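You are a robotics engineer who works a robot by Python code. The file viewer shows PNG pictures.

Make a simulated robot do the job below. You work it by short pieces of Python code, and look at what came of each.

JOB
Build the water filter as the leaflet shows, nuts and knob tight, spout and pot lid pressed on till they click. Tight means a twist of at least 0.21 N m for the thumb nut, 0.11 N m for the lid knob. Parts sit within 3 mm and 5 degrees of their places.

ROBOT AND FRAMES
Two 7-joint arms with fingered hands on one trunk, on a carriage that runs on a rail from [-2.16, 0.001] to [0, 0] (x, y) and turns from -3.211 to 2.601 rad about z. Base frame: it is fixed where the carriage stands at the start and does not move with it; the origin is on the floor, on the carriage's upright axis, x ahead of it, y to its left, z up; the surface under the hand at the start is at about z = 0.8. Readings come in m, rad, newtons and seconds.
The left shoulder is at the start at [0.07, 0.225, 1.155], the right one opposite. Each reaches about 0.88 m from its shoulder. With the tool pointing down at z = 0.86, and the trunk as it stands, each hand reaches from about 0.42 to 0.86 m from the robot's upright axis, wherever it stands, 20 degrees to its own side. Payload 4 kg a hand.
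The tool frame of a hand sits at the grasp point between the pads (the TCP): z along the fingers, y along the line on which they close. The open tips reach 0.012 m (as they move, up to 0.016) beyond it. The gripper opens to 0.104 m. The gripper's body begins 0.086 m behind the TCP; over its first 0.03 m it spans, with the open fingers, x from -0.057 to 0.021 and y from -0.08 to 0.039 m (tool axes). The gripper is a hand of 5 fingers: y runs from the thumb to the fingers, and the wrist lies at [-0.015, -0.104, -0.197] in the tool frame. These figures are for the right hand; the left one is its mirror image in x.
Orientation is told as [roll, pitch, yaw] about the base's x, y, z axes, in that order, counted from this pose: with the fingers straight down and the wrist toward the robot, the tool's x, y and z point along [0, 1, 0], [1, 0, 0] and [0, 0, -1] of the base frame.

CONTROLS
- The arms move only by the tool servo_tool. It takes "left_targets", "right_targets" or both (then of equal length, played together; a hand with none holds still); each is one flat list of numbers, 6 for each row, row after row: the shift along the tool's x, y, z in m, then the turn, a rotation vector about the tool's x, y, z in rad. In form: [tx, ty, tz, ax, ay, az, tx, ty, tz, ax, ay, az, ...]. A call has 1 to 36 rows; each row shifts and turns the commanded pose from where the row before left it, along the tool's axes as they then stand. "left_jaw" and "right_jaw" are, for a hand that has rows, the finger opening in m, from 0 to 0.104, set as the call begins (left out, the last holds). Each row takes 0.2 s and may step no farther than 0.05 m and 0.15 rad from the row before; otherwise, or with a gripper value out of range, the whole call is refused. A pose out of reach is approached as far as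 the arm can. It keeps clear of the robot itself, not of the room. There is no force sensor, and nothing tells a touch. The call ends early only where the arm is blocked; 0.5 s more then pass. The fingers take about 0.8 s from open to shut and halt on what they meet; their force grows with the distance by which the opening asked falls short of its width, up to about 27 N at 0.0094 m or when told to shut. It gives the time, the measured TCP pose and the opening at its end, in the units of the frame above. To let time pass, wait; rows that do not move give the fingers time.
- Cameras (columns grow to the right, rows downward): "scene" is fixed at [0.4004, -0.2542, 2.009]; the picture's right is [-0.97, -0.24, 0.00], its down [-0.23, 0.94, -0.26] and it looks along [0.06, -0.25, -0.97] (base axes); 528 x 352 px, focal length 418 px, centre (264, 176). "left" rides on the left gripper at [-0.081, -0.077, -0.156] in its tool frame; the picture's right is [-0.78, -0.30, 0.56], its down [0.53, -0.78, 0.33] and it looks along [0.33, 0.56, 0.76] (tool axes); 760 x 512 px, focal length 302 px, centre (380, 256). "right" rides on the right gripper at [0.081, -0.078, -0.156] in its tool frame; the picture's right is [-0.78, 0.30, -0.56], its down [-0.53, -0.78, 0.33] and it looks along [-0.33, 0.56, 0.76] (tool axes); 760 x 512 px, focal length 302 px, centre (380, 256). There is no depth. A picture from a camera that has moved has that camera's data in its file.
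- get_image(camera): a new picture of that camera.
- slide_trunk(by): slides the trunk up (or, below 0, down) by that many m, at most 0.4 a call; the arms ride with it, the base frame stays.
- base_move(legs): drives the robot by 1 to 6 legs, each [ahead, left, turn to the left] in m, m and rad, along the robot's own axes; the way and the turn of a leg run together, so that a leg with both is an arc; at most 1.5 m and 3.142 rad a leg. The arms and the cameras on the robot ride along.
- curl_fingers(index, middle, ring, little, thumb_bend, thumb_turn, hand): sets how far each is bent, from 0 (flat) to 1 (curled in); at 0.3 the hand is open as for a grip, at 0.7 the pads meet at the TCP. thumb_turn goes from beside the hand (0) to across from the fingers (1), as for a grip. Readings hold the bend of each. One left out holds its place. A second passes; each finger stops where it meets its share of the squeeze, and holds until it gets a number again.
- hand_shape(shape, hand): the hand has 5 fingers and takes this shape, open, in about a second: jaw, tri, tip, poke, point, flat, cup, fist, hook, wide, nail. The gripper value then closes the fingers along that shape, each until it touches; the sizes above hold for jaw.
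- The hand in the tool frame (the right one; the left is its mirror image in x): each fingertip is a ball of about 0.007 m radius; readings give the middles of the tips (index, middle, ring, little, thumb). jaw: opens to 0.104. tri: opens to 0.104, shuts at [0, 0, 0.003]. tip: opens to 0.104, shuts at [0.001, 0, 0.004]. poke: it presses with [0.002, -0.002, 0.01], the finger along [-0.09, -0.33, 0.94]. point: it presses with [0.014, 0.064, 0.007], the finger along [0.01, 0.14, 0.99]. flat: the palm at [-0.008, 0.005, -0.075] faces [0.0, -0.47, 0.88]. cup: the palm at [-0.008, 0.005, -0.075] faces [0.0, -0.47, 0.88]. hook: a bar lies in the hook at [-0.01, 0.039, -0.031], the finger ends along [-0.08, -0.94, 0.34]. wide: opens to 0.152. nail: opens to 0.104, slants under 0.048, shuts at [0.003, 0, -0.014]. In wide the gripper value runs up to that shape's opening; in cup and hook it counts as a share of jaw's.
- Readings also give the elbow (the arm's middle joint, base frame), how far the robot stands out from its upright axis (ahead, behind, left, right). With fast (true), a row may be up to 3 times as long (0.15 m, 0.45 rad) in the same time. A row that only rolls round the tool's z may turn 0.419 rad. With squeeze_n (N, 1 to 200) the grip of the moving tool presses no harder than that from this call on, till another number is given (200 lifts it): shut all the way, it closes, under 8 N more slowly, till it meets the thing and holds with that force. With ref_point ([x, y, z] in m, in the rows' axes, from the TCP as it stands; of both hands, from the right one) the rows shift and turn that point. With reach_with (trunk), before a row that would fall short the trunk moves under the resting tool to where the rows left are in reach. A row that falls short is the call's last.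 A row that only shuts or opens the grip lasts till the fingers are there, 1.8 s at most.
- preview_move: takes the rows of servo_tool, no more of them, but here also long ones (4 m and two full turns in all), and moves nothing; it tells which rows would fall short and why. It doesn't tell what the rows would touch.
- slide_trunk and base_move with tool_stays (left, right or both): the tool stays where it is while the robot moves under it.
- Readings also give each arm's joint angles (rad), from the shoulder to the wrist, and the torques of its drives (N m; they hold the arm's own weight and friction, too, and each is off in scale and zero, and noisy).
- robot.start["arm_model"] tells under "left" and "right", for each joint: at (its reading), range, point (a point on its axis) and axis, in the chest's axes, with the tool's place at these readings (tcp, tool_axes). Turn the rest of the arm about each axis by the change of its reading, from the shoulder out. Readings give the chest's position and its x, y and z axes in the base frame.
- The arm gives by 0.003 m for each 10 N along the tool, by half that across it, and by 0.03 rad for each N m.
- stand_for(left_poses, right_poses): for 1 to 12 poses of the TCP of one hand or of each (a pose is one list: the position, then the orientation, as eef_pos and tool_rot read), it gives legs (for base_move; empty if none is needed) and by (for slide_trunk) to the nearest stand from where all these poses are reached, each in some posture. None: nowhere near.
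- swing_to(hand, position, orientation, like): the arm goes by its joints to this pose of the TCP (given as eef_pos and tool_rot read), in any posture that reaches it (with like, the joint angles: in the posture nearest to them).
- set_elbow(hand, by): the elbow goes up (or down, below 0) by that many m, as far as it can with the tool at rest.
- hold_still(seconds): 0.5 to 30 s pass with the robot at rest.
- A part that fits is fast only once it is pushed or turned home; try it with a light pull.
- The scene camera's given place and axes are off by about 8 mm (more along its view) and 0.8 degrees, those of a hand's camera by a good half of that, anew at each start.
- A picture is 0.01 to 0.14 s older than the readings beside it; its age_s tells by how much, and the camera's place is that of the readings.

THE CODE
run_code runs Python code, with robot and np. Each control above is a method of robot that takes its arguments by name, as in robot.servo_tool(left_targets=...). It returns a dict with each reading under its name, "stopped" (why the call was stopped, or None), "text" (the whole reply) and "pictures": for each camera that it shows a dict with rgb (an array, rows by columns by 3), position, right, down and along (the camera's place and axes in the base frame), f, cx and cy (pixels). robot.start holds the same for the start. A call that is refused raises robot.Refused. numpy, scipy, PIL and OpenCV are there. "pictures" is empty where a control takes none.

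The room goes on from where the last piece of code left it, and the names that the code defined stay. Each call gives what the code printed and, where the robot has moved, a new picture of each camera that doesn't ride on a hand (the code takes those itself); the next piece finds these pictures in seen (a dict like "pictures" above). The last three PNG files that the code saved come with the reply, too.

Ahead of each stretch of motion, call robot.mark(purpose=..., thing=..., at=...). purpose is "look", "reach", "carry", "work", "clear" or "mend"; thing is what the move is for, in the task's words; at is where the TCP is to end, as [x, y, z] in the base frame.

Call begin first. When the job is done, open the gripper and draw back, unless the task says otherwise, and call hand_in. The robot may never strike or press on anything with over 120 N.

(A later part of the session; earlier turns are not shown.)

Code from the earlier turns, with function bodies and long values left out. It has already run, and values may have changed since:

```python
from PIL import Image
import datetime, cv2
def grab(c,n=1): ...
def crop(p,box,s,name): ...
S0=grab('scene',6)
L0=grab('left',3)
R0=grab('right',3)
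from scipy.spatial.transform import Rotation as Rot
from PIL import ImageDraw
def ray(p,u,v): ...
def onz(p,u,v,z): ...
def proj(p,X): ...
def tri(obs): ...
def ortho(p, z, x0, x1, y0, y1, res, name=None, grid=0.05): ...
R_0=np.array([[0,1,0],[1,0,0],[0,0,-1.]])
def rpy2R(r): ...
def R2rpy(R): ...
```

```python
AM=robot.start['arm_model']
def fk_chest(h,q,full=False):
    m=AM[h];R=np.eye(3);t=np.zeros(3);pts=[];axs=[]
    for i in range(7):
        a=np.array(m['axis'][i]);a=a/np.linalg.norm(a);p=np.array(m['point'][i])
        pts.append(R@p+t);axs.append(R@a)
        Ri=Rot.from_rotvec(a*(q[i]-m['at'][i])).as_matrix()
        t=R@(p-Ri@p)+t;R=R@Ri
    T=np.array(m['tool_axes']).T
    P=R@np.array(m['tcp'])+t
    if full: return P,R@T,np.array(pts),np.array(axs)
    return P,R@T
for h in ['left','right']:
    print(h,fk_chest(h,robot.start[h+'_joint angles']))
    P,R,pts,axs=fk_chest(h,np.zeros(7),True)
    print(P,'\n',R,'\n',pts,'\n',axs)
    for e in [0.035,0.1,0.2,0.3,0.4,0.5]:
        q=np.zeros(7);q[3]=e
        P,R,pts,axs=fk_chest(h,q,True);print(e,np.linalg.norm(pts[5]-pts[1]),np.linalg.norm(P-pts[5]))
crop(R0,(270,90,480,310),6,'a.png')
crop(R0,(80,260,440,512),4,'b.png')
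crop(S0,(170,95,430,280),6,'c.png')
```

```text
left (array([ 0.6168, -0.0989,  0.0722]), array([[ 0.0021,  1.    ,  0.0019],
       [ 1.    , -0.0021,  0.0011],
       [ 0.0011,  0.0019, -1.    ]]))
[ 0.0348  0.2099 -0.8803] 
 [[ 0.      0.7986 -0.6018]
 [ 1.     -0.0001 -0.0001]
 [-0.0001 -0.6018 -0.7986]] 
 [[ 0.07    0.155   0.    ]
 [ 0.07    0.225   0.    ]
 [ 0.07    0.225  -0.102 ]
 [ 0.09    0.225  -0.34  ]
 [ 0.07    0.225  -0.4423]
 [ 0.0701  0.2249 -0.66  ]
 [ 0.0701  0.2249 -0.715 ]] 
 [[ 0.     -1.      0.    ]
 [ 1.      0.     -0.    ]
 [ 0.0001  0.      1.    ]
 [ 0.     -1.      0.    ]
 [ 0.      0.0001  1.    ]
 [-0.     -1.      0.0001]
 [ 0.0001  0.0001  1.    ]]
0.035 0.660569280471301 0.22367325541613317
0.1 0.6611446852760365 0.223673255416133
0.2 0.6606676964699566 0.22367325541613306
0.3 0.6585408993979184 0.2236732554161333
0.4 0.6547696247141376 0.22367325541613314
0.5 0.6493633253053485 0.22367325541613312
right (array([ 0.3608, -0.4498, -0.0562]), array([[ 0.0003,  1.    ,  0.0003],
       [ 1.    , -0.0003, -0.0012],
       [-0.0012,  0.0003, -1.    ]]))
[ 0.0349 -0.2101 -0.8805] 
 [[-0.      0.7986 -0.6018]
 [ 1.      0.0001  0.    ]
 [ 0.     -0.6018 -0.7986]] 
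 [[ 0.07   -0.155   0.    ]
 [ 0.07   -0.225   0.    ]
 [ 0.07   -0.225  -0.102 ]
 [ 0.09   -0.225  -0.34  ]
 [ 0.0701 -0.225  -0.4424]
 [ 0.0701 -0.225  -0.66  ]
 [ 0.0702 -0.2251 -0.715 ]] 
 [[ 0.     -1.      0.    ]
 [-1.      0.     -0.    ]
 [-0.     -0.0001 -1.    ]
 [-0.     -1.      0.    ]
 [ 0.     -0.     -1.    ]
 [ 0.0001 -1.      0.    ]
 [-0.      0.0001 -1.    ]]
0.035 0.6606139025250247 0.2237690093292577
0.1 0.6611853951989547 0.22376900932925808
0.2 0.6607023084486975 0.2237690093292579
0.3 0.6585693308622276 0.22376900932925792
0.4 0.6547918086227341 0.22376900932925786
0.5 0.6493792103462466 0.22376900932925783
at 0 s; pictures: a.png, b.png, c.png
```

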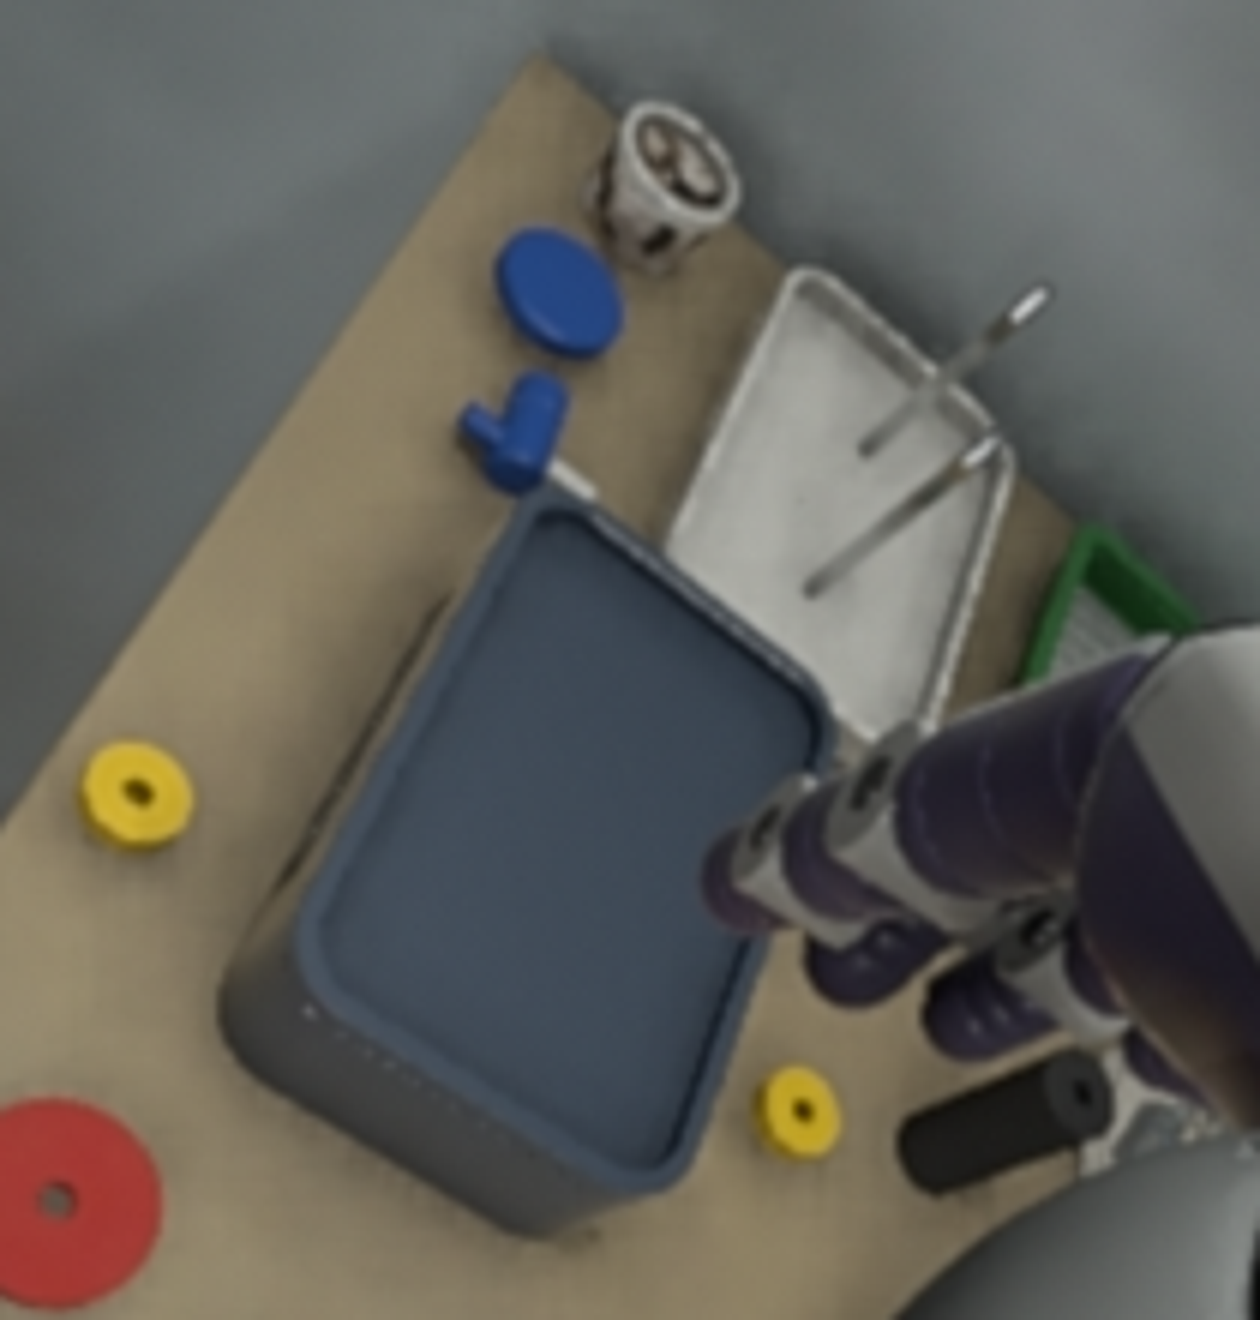

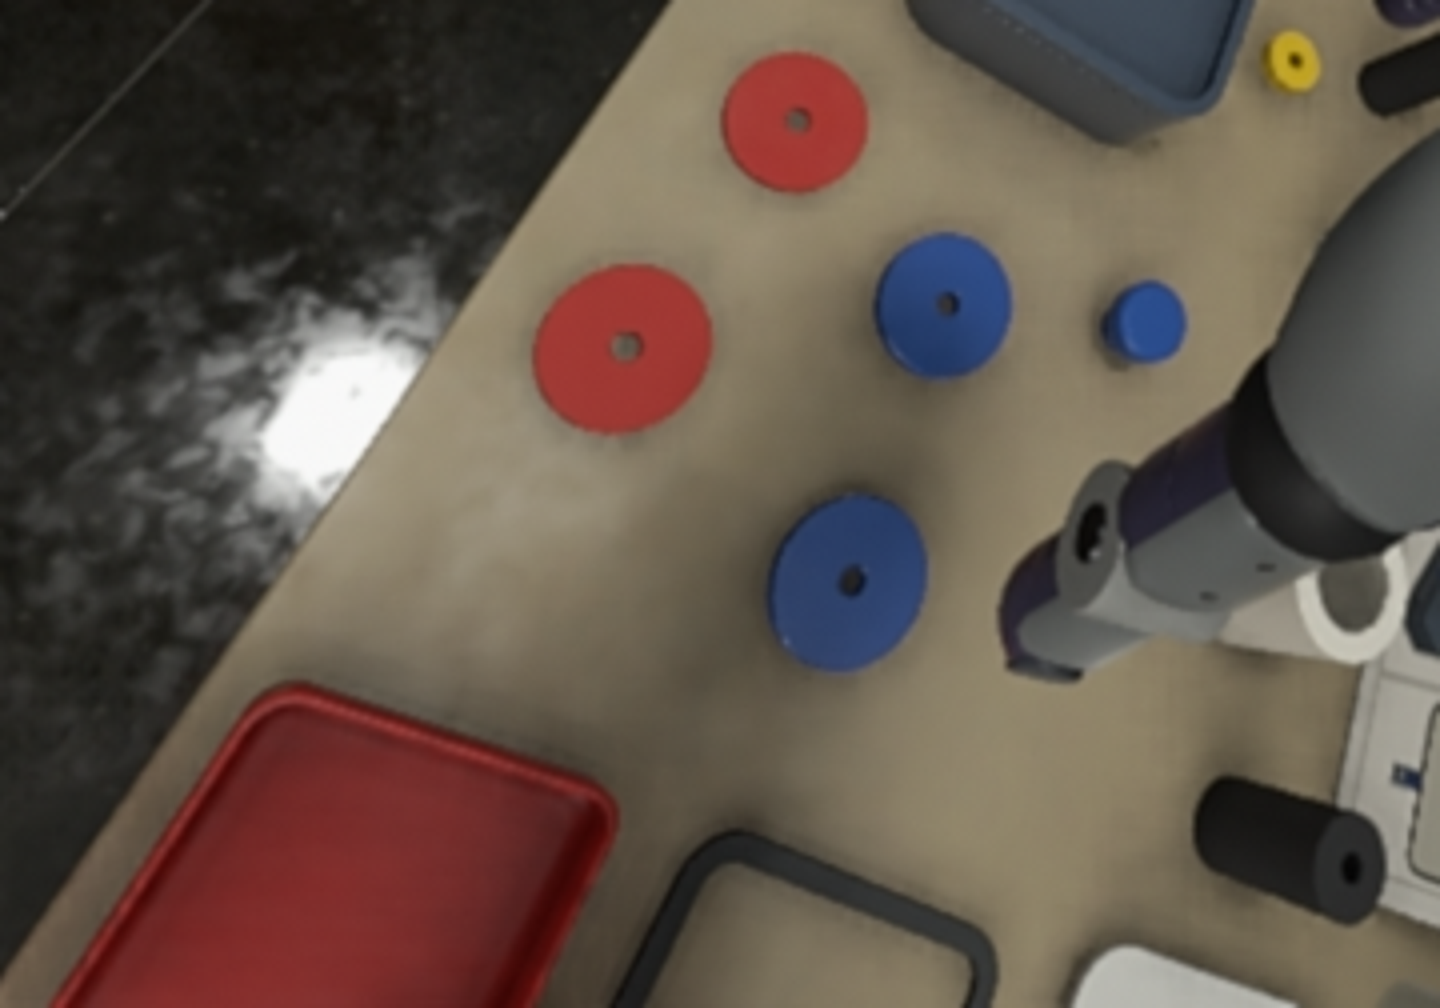

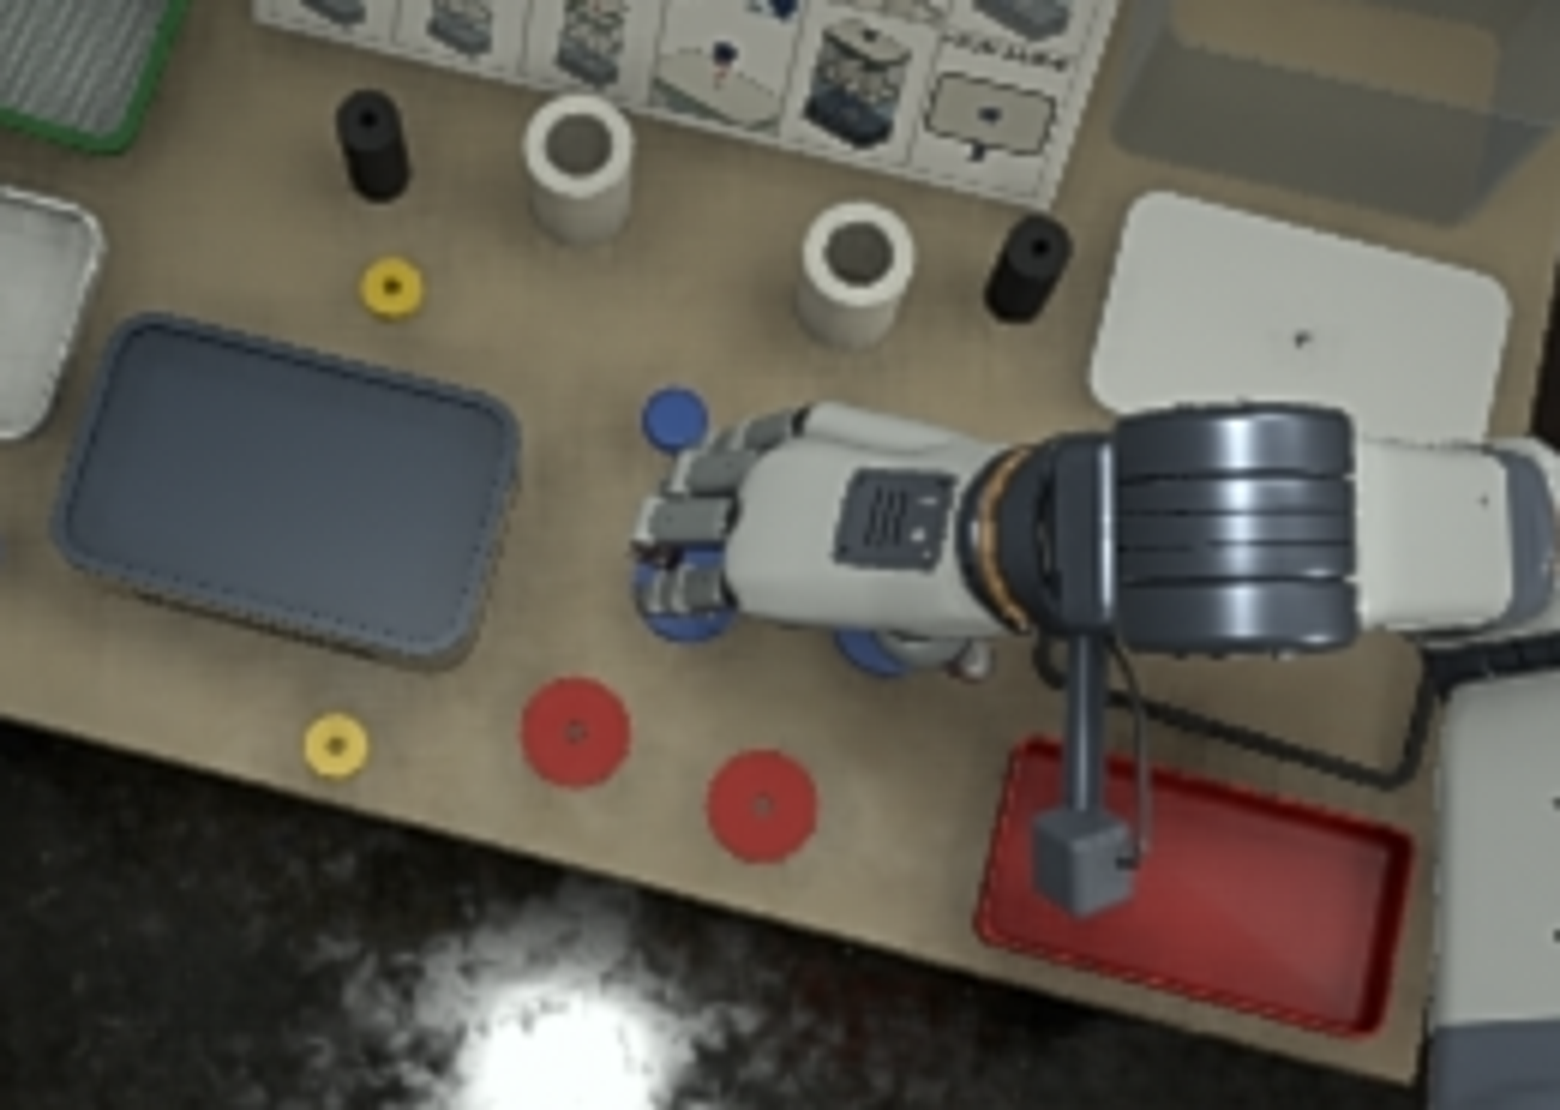

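```python
from scipy.optimize import least_squares
PICS={}; OBS=[]; ZPRI={}
def reg(name,p,cam):
    p=dict(p);p['cam']=cam;p['name']=name
    p['raw']=(np.array(p['position']),np.stack([p['right'],p['down'],p['along']],1))
    U,_,Vt=np.linalg.svd(p['raw'][1]);p['raw']=(p['raw'][0],U@Vt)
    PICS[name]=p;return p
CAL={'scene':np.zeros(6),'left':np.zeros(6),'right':np.zeros(6)}
def corr(p,cal=None,extra=None):
    c=(cal or CAL)[p['cam']]
    if extra is not None:c=c+extra
    o,R=p['raw'];R2=R@Rot.from_rotvec(c[3:]).as_matrix()
    q=dict(p);q['position']=o+R@c[:3];q['right'],q['down'],q['along']=R2.T
    return q
def P(name):return corr(PICS[name],extra=PICS[name].get('extra'))
def add(pic,d,s=0.5):
    for k,uv in d.items():
        OBS[:]=[o for o in OBS if not(o[0]==pic and o[1]==k)]
        OBS.append((pic,k,np.array(uv,float),s))
PT={}
def bundle(verbose=True,sp=0.0004,sr=0.0015):
    names=sorted({o[1] for o in OBS});names=[n for n in names if sum(o[1]==n for o in OBS)>=2]
    obs=[o for o in OBS if o[1] in names]
    pics=sorted({o[0] for o in obs if PICS[o[0]]['cam']!='scene'})
    X0=[PT[n] if n in PT else tri([(P(o[0]),*o[2]) for o in obs if o[1]==n])[0] for n in names]
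    cams=['scene','left','right']
    x0=np.concatenate([CAL[c] for c in cams]+[np.zeros(6*len(pics))]+X0)
    n0=18+6*len(pics)
    sig={'scene':[.006,.006,.010,.009,.009,.009],'left':[.003,.003,.005,.005,.005,.005],'right':[.003,.003,.005,.005,.005,.005]}
    def f(x,det=False):
        cal={c:x[6*i:6*i+6] for i,c in enumerate(cams)}
        ex={n:x[18+6*i:24+6*i] for i,n in enumerate(pics)}
        X={n:x[n0+3*i:n0+3*i+3] for i,n in enumerate(names)}
        pp={n:corr(PICS[n],cal,ex.get(n)) for n in {o[0] for o in obs}}
        r=[(proj(pp[o[0]],X[o[1]])-o[2])/o[3] for o in obs]
        if det:return cal,X,r,ex
        r+=[cal[c]/sig[c] for c in cams]+[ex[n]/np.array([sp]*3+[sr]*3) for n in pics]
        r+=[[(X[n][2]-z)/s] for n,(z,s) in ZPRI.items() if n in X]
        r+=[[(X[a][2]-X[b][2]-d)/s] for a,b,d,s in ZEQ if a in X and b in X]
        return np.concatenate(r)
    s=least_squares(f,x0,loss='soft_l1',f_scale=2,x_scale=0.01)
    cal,X,r,ex=f(s.x,True);CAL.update(cal);PT.update(X)
    for n in pics:PICS[n]['extra']=ex[n]
    cov=np.linalg.pinv(s.jac.T@s.jac);sd=np.sqrt(np.diag(cov))
    if verbose:
        for i,c in enumerate(cams):print(c,CAL[c],sd[6*i:6*i+6])
        for i,n in enumerate(names):print(n,PT[n],sd[n0+3*i:n0+3*i+3],[(o[0],np.round(rr*o[3],1).tolist()) for o,rr in zip(obs,r) if o[1]==n and np.abs(rr).max()>2])
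        print('rms',np.sqrt(np.mean(np.square(r))))
reg('S0',S0,'scene');reg('L0',L0,'left');reg('R0',R0,'right')
add('S0',dict(nutA=(226,219),nutB=(235.3,142.8),washA=(266,217),washB=(297,229.2),knob=(282.5,164.8),coreA=(231.5,114.7),coreB=(343.3,136),slvB=(313,137.3),slvA=(266.5,119),tc=(94.7,193.9),plid=(137.3,185.2),pot=(112.8,173.9),r1b=(138.6,140),r1t=(126.6,127.6),r2b=(165.2,147),r2t=(156.1,134.7)),0.4)
add('R0',dict(nutA=(293,222),nutB=(403.7,275),washA=(279.5,290),tc=(360,98.7),plid=(363.5,138),pot=(383.3,117.2),r1b=(414.2,165.3),r1t=(443.7,138.7),r2b=(405.3,188.7),r2t=(435.3,163.8),coreA=(450.5,272.2),washB=(236.5,346.5),knob=(367.8,340),coreB=(417.8,477),capA=(317,335.8),capB=(293,405)))
add('L0',dict(tc=(551.8,140.8),plid=(623.8,153),pot=(601,117.5),r1b=(689.3,85),r1t=(706.5,28.3),r2b=(738.8,112.5),nutA=(760,303.8)))
ZPRI.update(tc=(0.8,0.005))
ZEQ=[('nutA','nutB',0,0.0003),('washA','washB',0,0.0003),('coreA','coreB',0,0.0003),('r1b','r2b',0,0.0005),('r1t','r2t',0,0.0005),('washA','tc',0.003,0.001),('capA','capB',0,0.0003),('slvA','slvB',0,0.0003)]
bundle()
ortho(P('S0'),0.8,-0.05,1.05,-1.1,-0.3,0.0007,'a.png')
```

```text
scene [-0.0012  0.0056 -0.0037 -0.0123 -0.0096 -0.0045] [0.0052 0.0059 0.0067 0.0053 0.0047 0.0041]
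left [ 0.0009 -0.0006 -0.0004 -0.0038  0.0008 -0.0024] [0.0027 0.0026 0.0034 0.0043 0.0043 0.0041]
right [ 0.0004  0.0001 -0.0004 -0.0052 -0.0016  0.0044] [0.0025 0.0026 0.0032 0.004  0.0041 0.0041]
coreA [ 0.6189 -0.685   0.8747] [0.0042 0.0046 0.0046] []
coreB [ 0.2894 -0.6998  0.8747] [0.0035 0.0046 0.0046] []
knob [ 0.4403 -0.588   0.8247] [0.0035 0.0042 0.0059] []
nutA [ 0.5615 -0.393   0.8093] [0.0036 0.0031 0.0046] []
nutB [ 0.5969 -0.6251  0.8094] [0.004  0.0043 0.0046] []
plid [ 0.8397 -0.4255  0.815 ] [0.0051 0.0036 0.0047] []
pot [ 0.9119 -0.4369  0.8375] [0.0056 0.0038 0.0046] []
r1b [ 0.8841 -0.561   0.8124] [0.0055 0.0043 0.0047] []
r1t [ 0.886  -0.5625  0.9134] [0.0052 0.0041 0.004 ] []
r2b [ 0.7977 -0.5603  0.8124] [0.0049 0.0041 0.0047] []
r2t [ 0.7984 -0.561   0.9131] [0.0047 0.0039 0.004 ] []
tc [ 0.9596 -0.3718  0.7998] [0.0059 0.0037 0.0043] [('L0', [-0.1, -1.1])]
washA [ 0.4504 -0.4294  0.8027] [0.0032 0.0032 0.0044] []
washB [ 0.3543 -0.4169  0.8027] [0.0032 0.0032 0.0044] []
rms 0.6185462033258994
at 0 s; pictures: a.png
```

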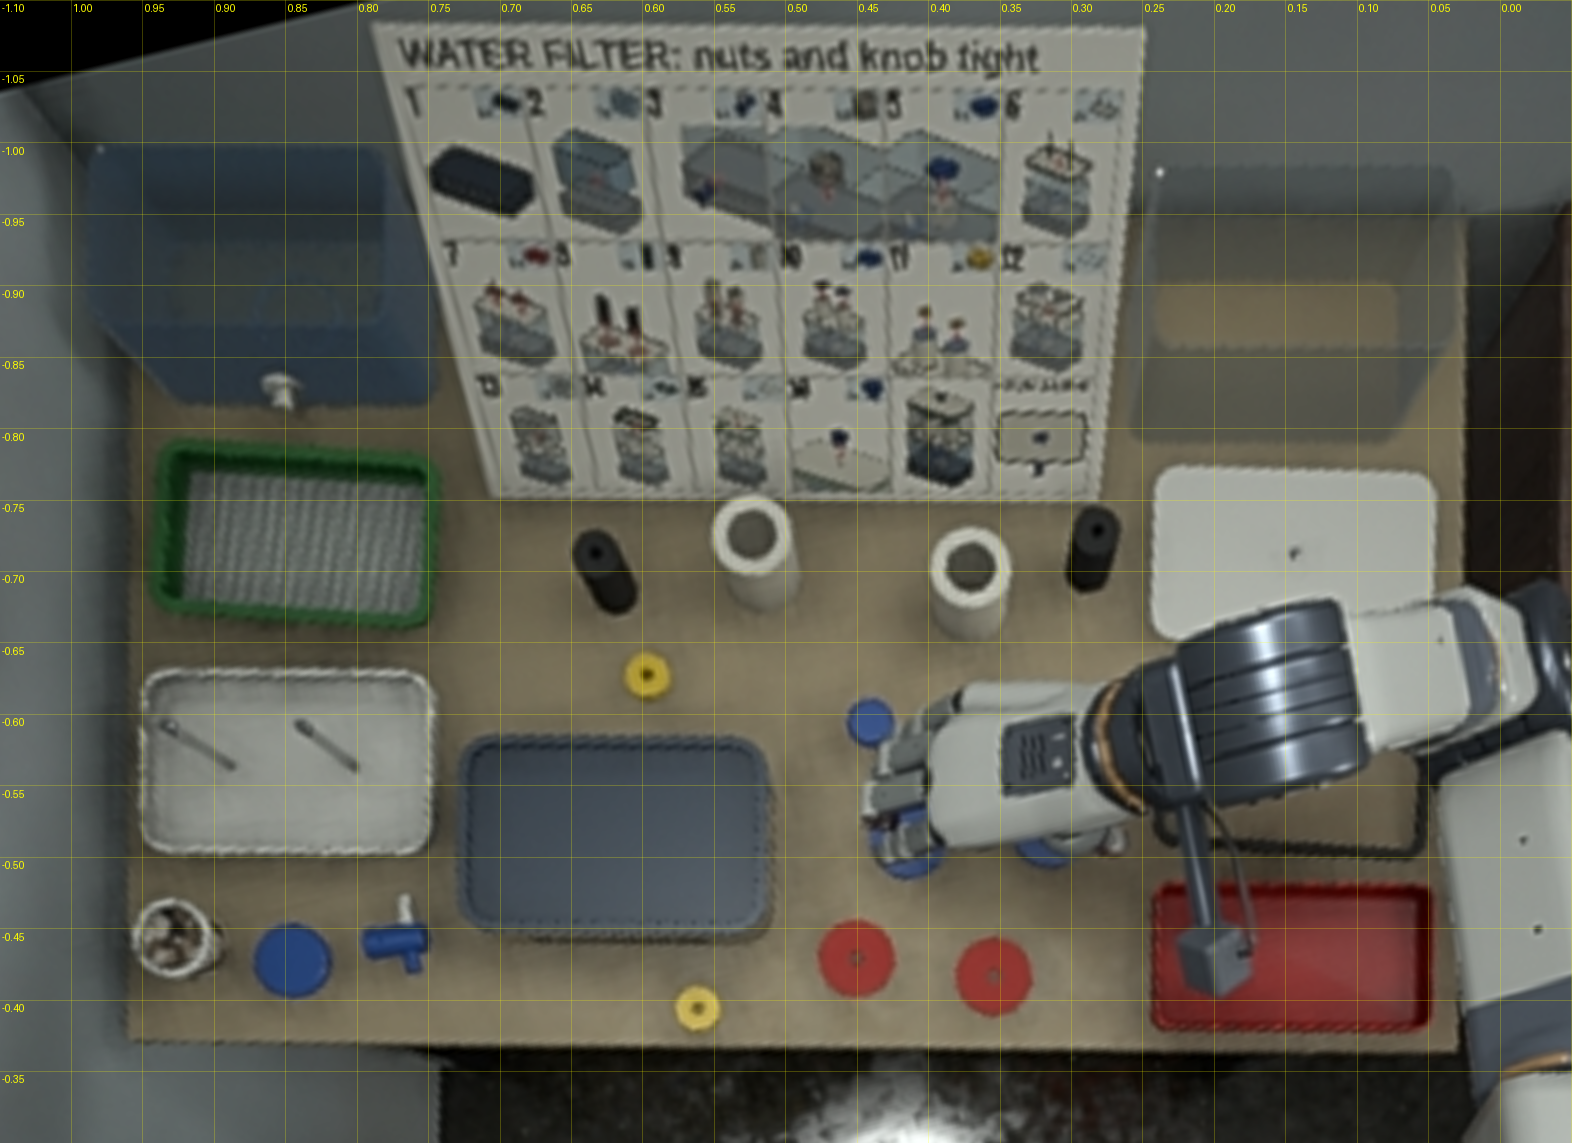

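```python
def pose(r,h): return np.array(r[h+'_eef_pos']),rpy2R(r[h+'_tool_rot'])
def planeview(p,O,ex,ey,a0,a1,b0,b1,res,name=None,grid=0.01,gain=1.0):
    As=np.arange(a0,a1,res);Bs=np.arange(b0,b1,res);A,B=np.meshgrid(As,Bs)
    X=np.array(O)+A[...,None]*np.array(ex)+B[...,None]*np.array(ey)
    uv=proj(p,X).astype(np.float32)-0.5
    im=cv2.remap(p['rgb'],uv[...,0],uv[...,1],cv2.INTER_CUBIC)
    im=np.clip(im.astype(float)*gain,0,255).astype(np.uint8)
    I=Image.fromarray(im);d=ImageDraw.Draw(I,'RGBA')
    if grid:
        for a in np.arange(np.ceil(a0/grid)*grid,a1,grid):
            u=(a-a0)/res;d.line([(u,0),(u,I.height)],fill=(255,255,0,50));d.text((u+2,2),f'{a:.3f}',fill=(255,255,0,255))
        for b in np.arange(np.ceil(b0/grid)*grid,b1,grid):
            v=(b-b0)/res;d.line([(0,v),(I.width,v)],fill=(255,255,0,50));d.text((2,v+2),f'{b:.3f}',fill=(255,255,0,255))
    if name:I.save(name)
    return I
pl,Rl=pose(robot.start,'left')
planeview(P('L0'),pl-0.006*Rl[:,0],Rl[:,1],Rl[:,2],-0.13,0.1,-0.2,0.03,0.00022,'a.png',gain=1.5)
s=P('S0')
print('ring',onz(s,183.3,53.3,0.804),'stub tip',onz(s,120+490/9,640/9,0.825))
ortho(s,0.91,0.68,1.0,-1.0,-0.6,0.0004,grid=0.02).point(lambda v:min(255,v*2)).save('b.png')
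ortho(s,0.8,-0.35,0.35,-1.0,-0.33,0.0006,'c.png')
```

```text
ring [ 0.8398 -0.8797  0.804 ] stub tip [ 0.8409 -0.8023  0.825 ]
at 0 s; pictures: a.png, b.png, c.png
```

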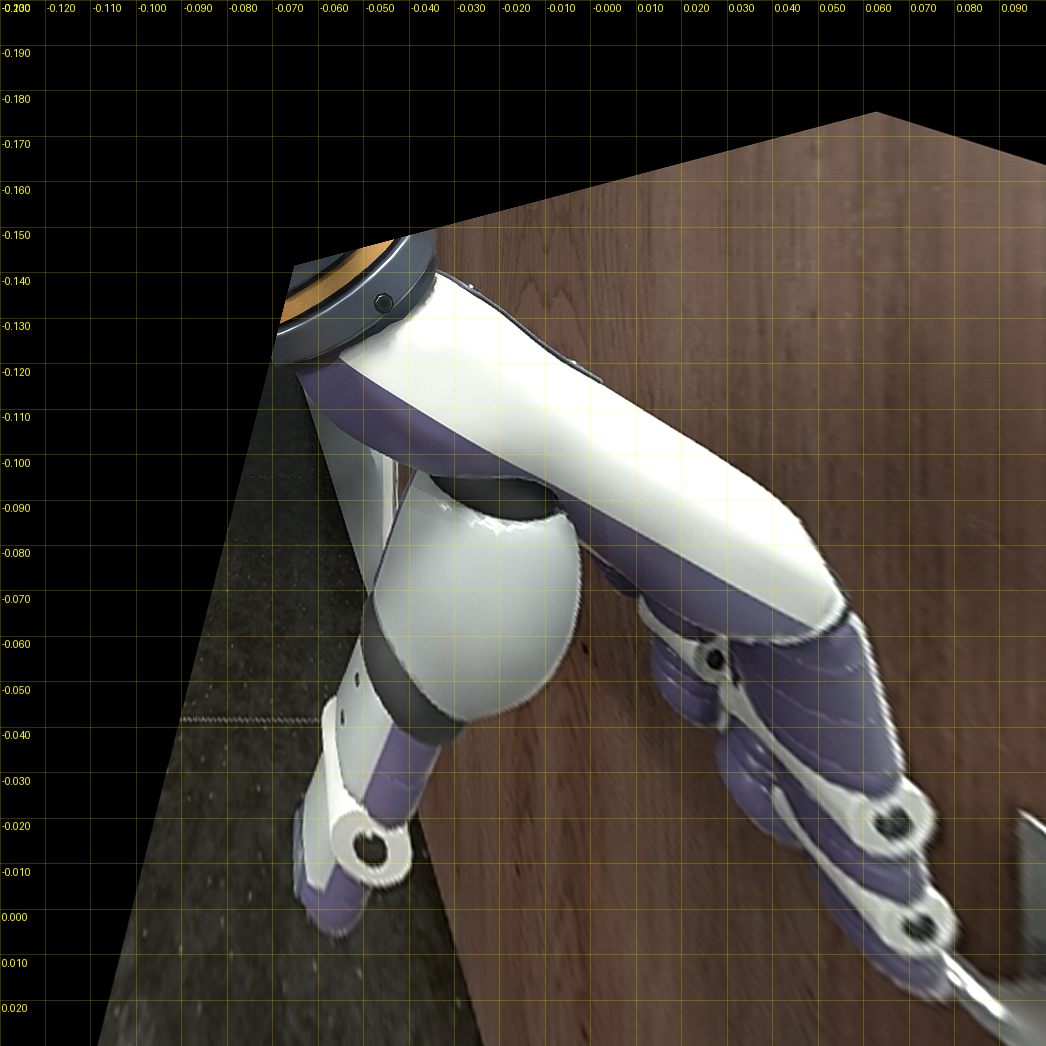

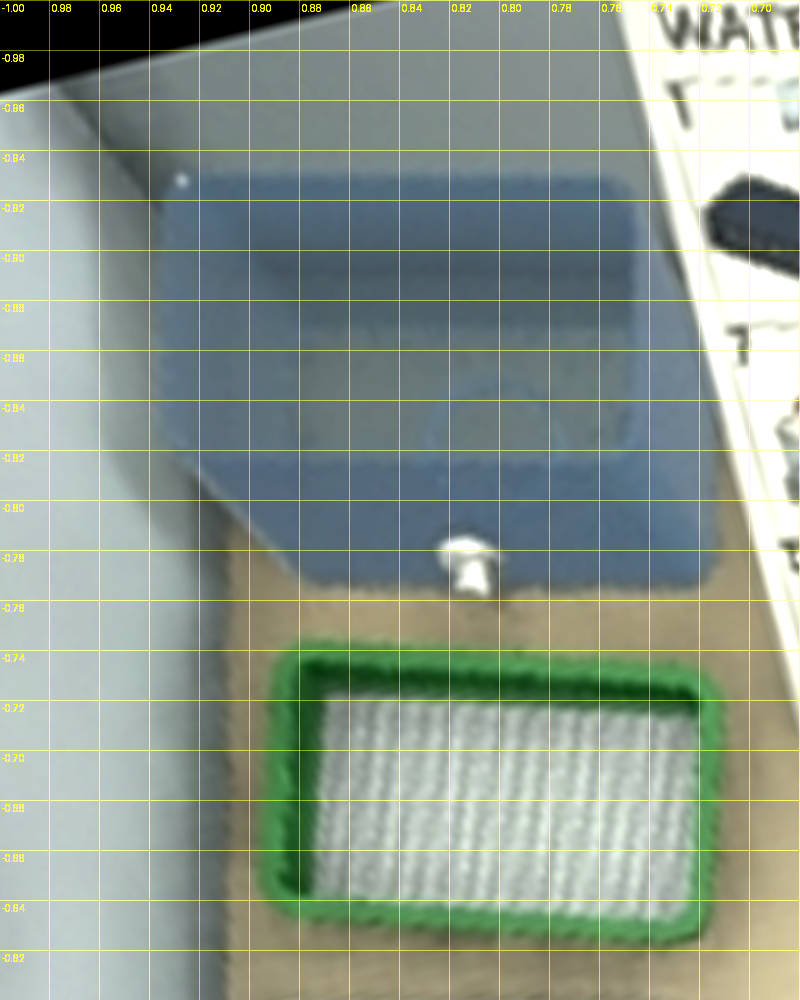

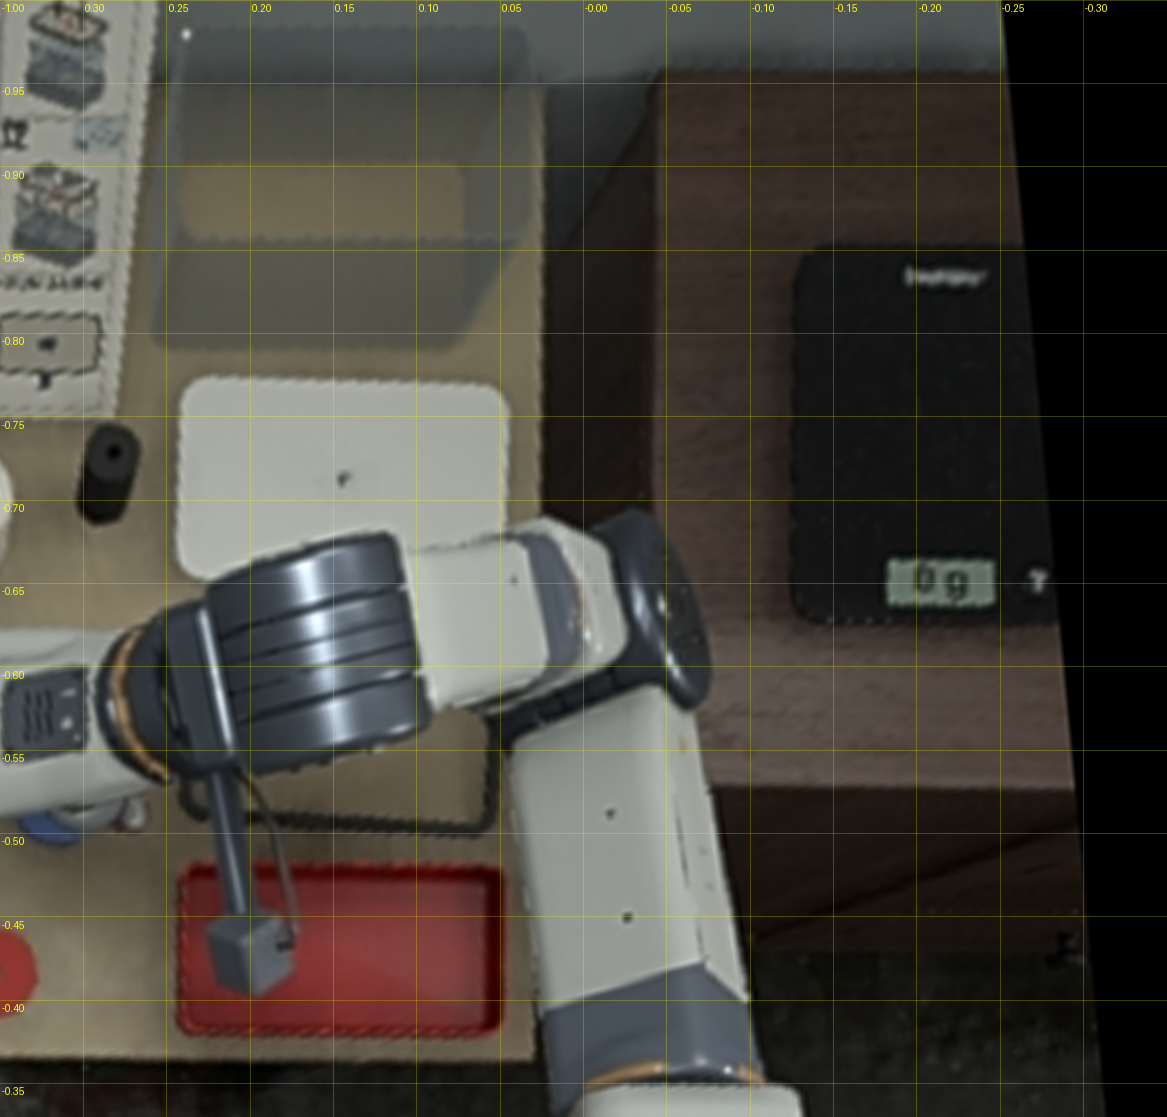

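```python
ST=dict(robot.start)
def upd(r,show=True):
    for k,v in r.items():
        if k not in('pictures','text'):ST[k]=v
    if show:
        print('t',ST['time_s'],'stopped',r.get('stopped'),'base',ST['robot x, y, heading'],'chest z',ST['chest position'][2])
        for h in ['left','right']:
            print(' ',h,ST[h+'_eef_pos'],ST[h+'_tool_rot'],'w',ST[h+'_gripper_width'],'q',ST[h+'_joint angles'],'el',ST[h+'_elbow'])
    return r
NP=[0]
def shot(cam,n=2,name=None,s=2,gain=1.0):
    acc=None;ps=[]
    for i in range(n):
        r=robot.get_image(camera=cam);p=r['pictures'][cam];ps.append(p)
        acc=p['rgb'].astype(float) if acc is None else acc+p['rgb']
    p=dict(p);p['rgb']=(acc/n).round().astype(np.uint8)
    NP[0]+=1;nm=cam[0].upper()+str(NP[0]);q=reg(nm,p,cam);q['st']=dict(ST)
    if name:
        im=Image.fromarray(np.clip(p['rgb']*gain,0,255).astype(np.uint8));im.resize((int(im.width*s),int(im.height*s)),Image.BICUBIC).save(name)
    print('pic',nm);return nm
robot.mark(purpose='reach',thing='green strainer (it blocks the lower tank)',at=[0.79,-0.715,0.82])
r=upd(robot.base_move(legs=[[0,0,-0.65]]));print(r['text'])
shot('left',2,'a.png');shot('right',2,'b.png');shot('scene',4,'c.png',3)
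```

```text
t 2.3 stopped None base [0.0022, 0.0005, -0.65] chest z 1.1545
  left [0.432, -0.4519, 1.2277] [0.0, 0.001, -0.65] w 0.1035 q [1.756, -0.209, -0.833, 0.967, 0.682, -1.881, 0.846] el [0.3991, -0.1243, 1.229]
  right [0.0159, -0.5763, 1.0991] [-0.001, -0.001, -0.65] w 0.1038 q [-0.019, 1.183, 0.885, 2.203, 1.424, -1.892, 0.333] el [-0.2672, -0.4842, 1.0379]
time_s: 2.3
left_eef_pos: [0.432, -0.4519, 1.2277]
left_tool_rot: [0.0, 0.001, -0.65]
left_gripper_width: 0.1035
left_shape: jaw
left_bend: [0.3, 0.3, 0.3, 0.3, 0.3, 0.97]
left_fingertips: [[-0.006, 0.0579, 0.0029], [0.0112, 0.0584, 0.0043], [0.0279, 0.0599, -0.0009], [0.0434, 0.0577, -0.0206], [-0.0003, -0.0582, 0.0024]]
left_joint angles: [1.756, -0.209, -0.833, 0.967, 0.682, -1.881, 0.846]
left_joint torques: [17.09, 1.31, 3.94, 2.06, -0.54, 0.5, 0.05]
left_elbow: [0.3991, -0.1243, 1.229]
right_eef_pos: [0.0159, -0.5763, 1.0991]
right_tool_rot: [-0.001, -0.001, -0.65]
right_gripper_width: 0.1038
right_shape: jaw
right_bend: [0.3, 0.3, 0.3, 0.3, 0.3, 0.97]
right_fingertips: [[0.0057, 0.0581, 0.0035], [-0.0113, 0.0587, 0.0032], [-0.0278, 0.0591, 0.0001], [-0.043, 0.0568, -0.019], [0.0001, -0.059, 0.0023]]
right_joint angles: [-0.019, 1.183, 0.885, 2.203, 1.424, -1.892, 0.333]
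right_joint torques: [4.43, 14.1, 3.27, 0.17, -0.19, 0.88, 0.03]
right_elbow: [-0.2672, -0.4842, 1.0379]
trunk travel left (down, up): [-0.65, 0.29]
robot x, y, heading: [0.0022, 0.0005, -0.65]
stands out: [0.693, 1.972, 0.291, 1.54]
chest position: [-0.0006, 0.0011, 1.1545]
chest axes: [[0.7962, -0.605, -0.0003], [0.605, 0.7962, -0.0005], [0.0005, 0.0002, 1.0]]
pic L1
pic R2
pic S3
at 2 s; pictures: scene, a.png, b.png, c.png
```

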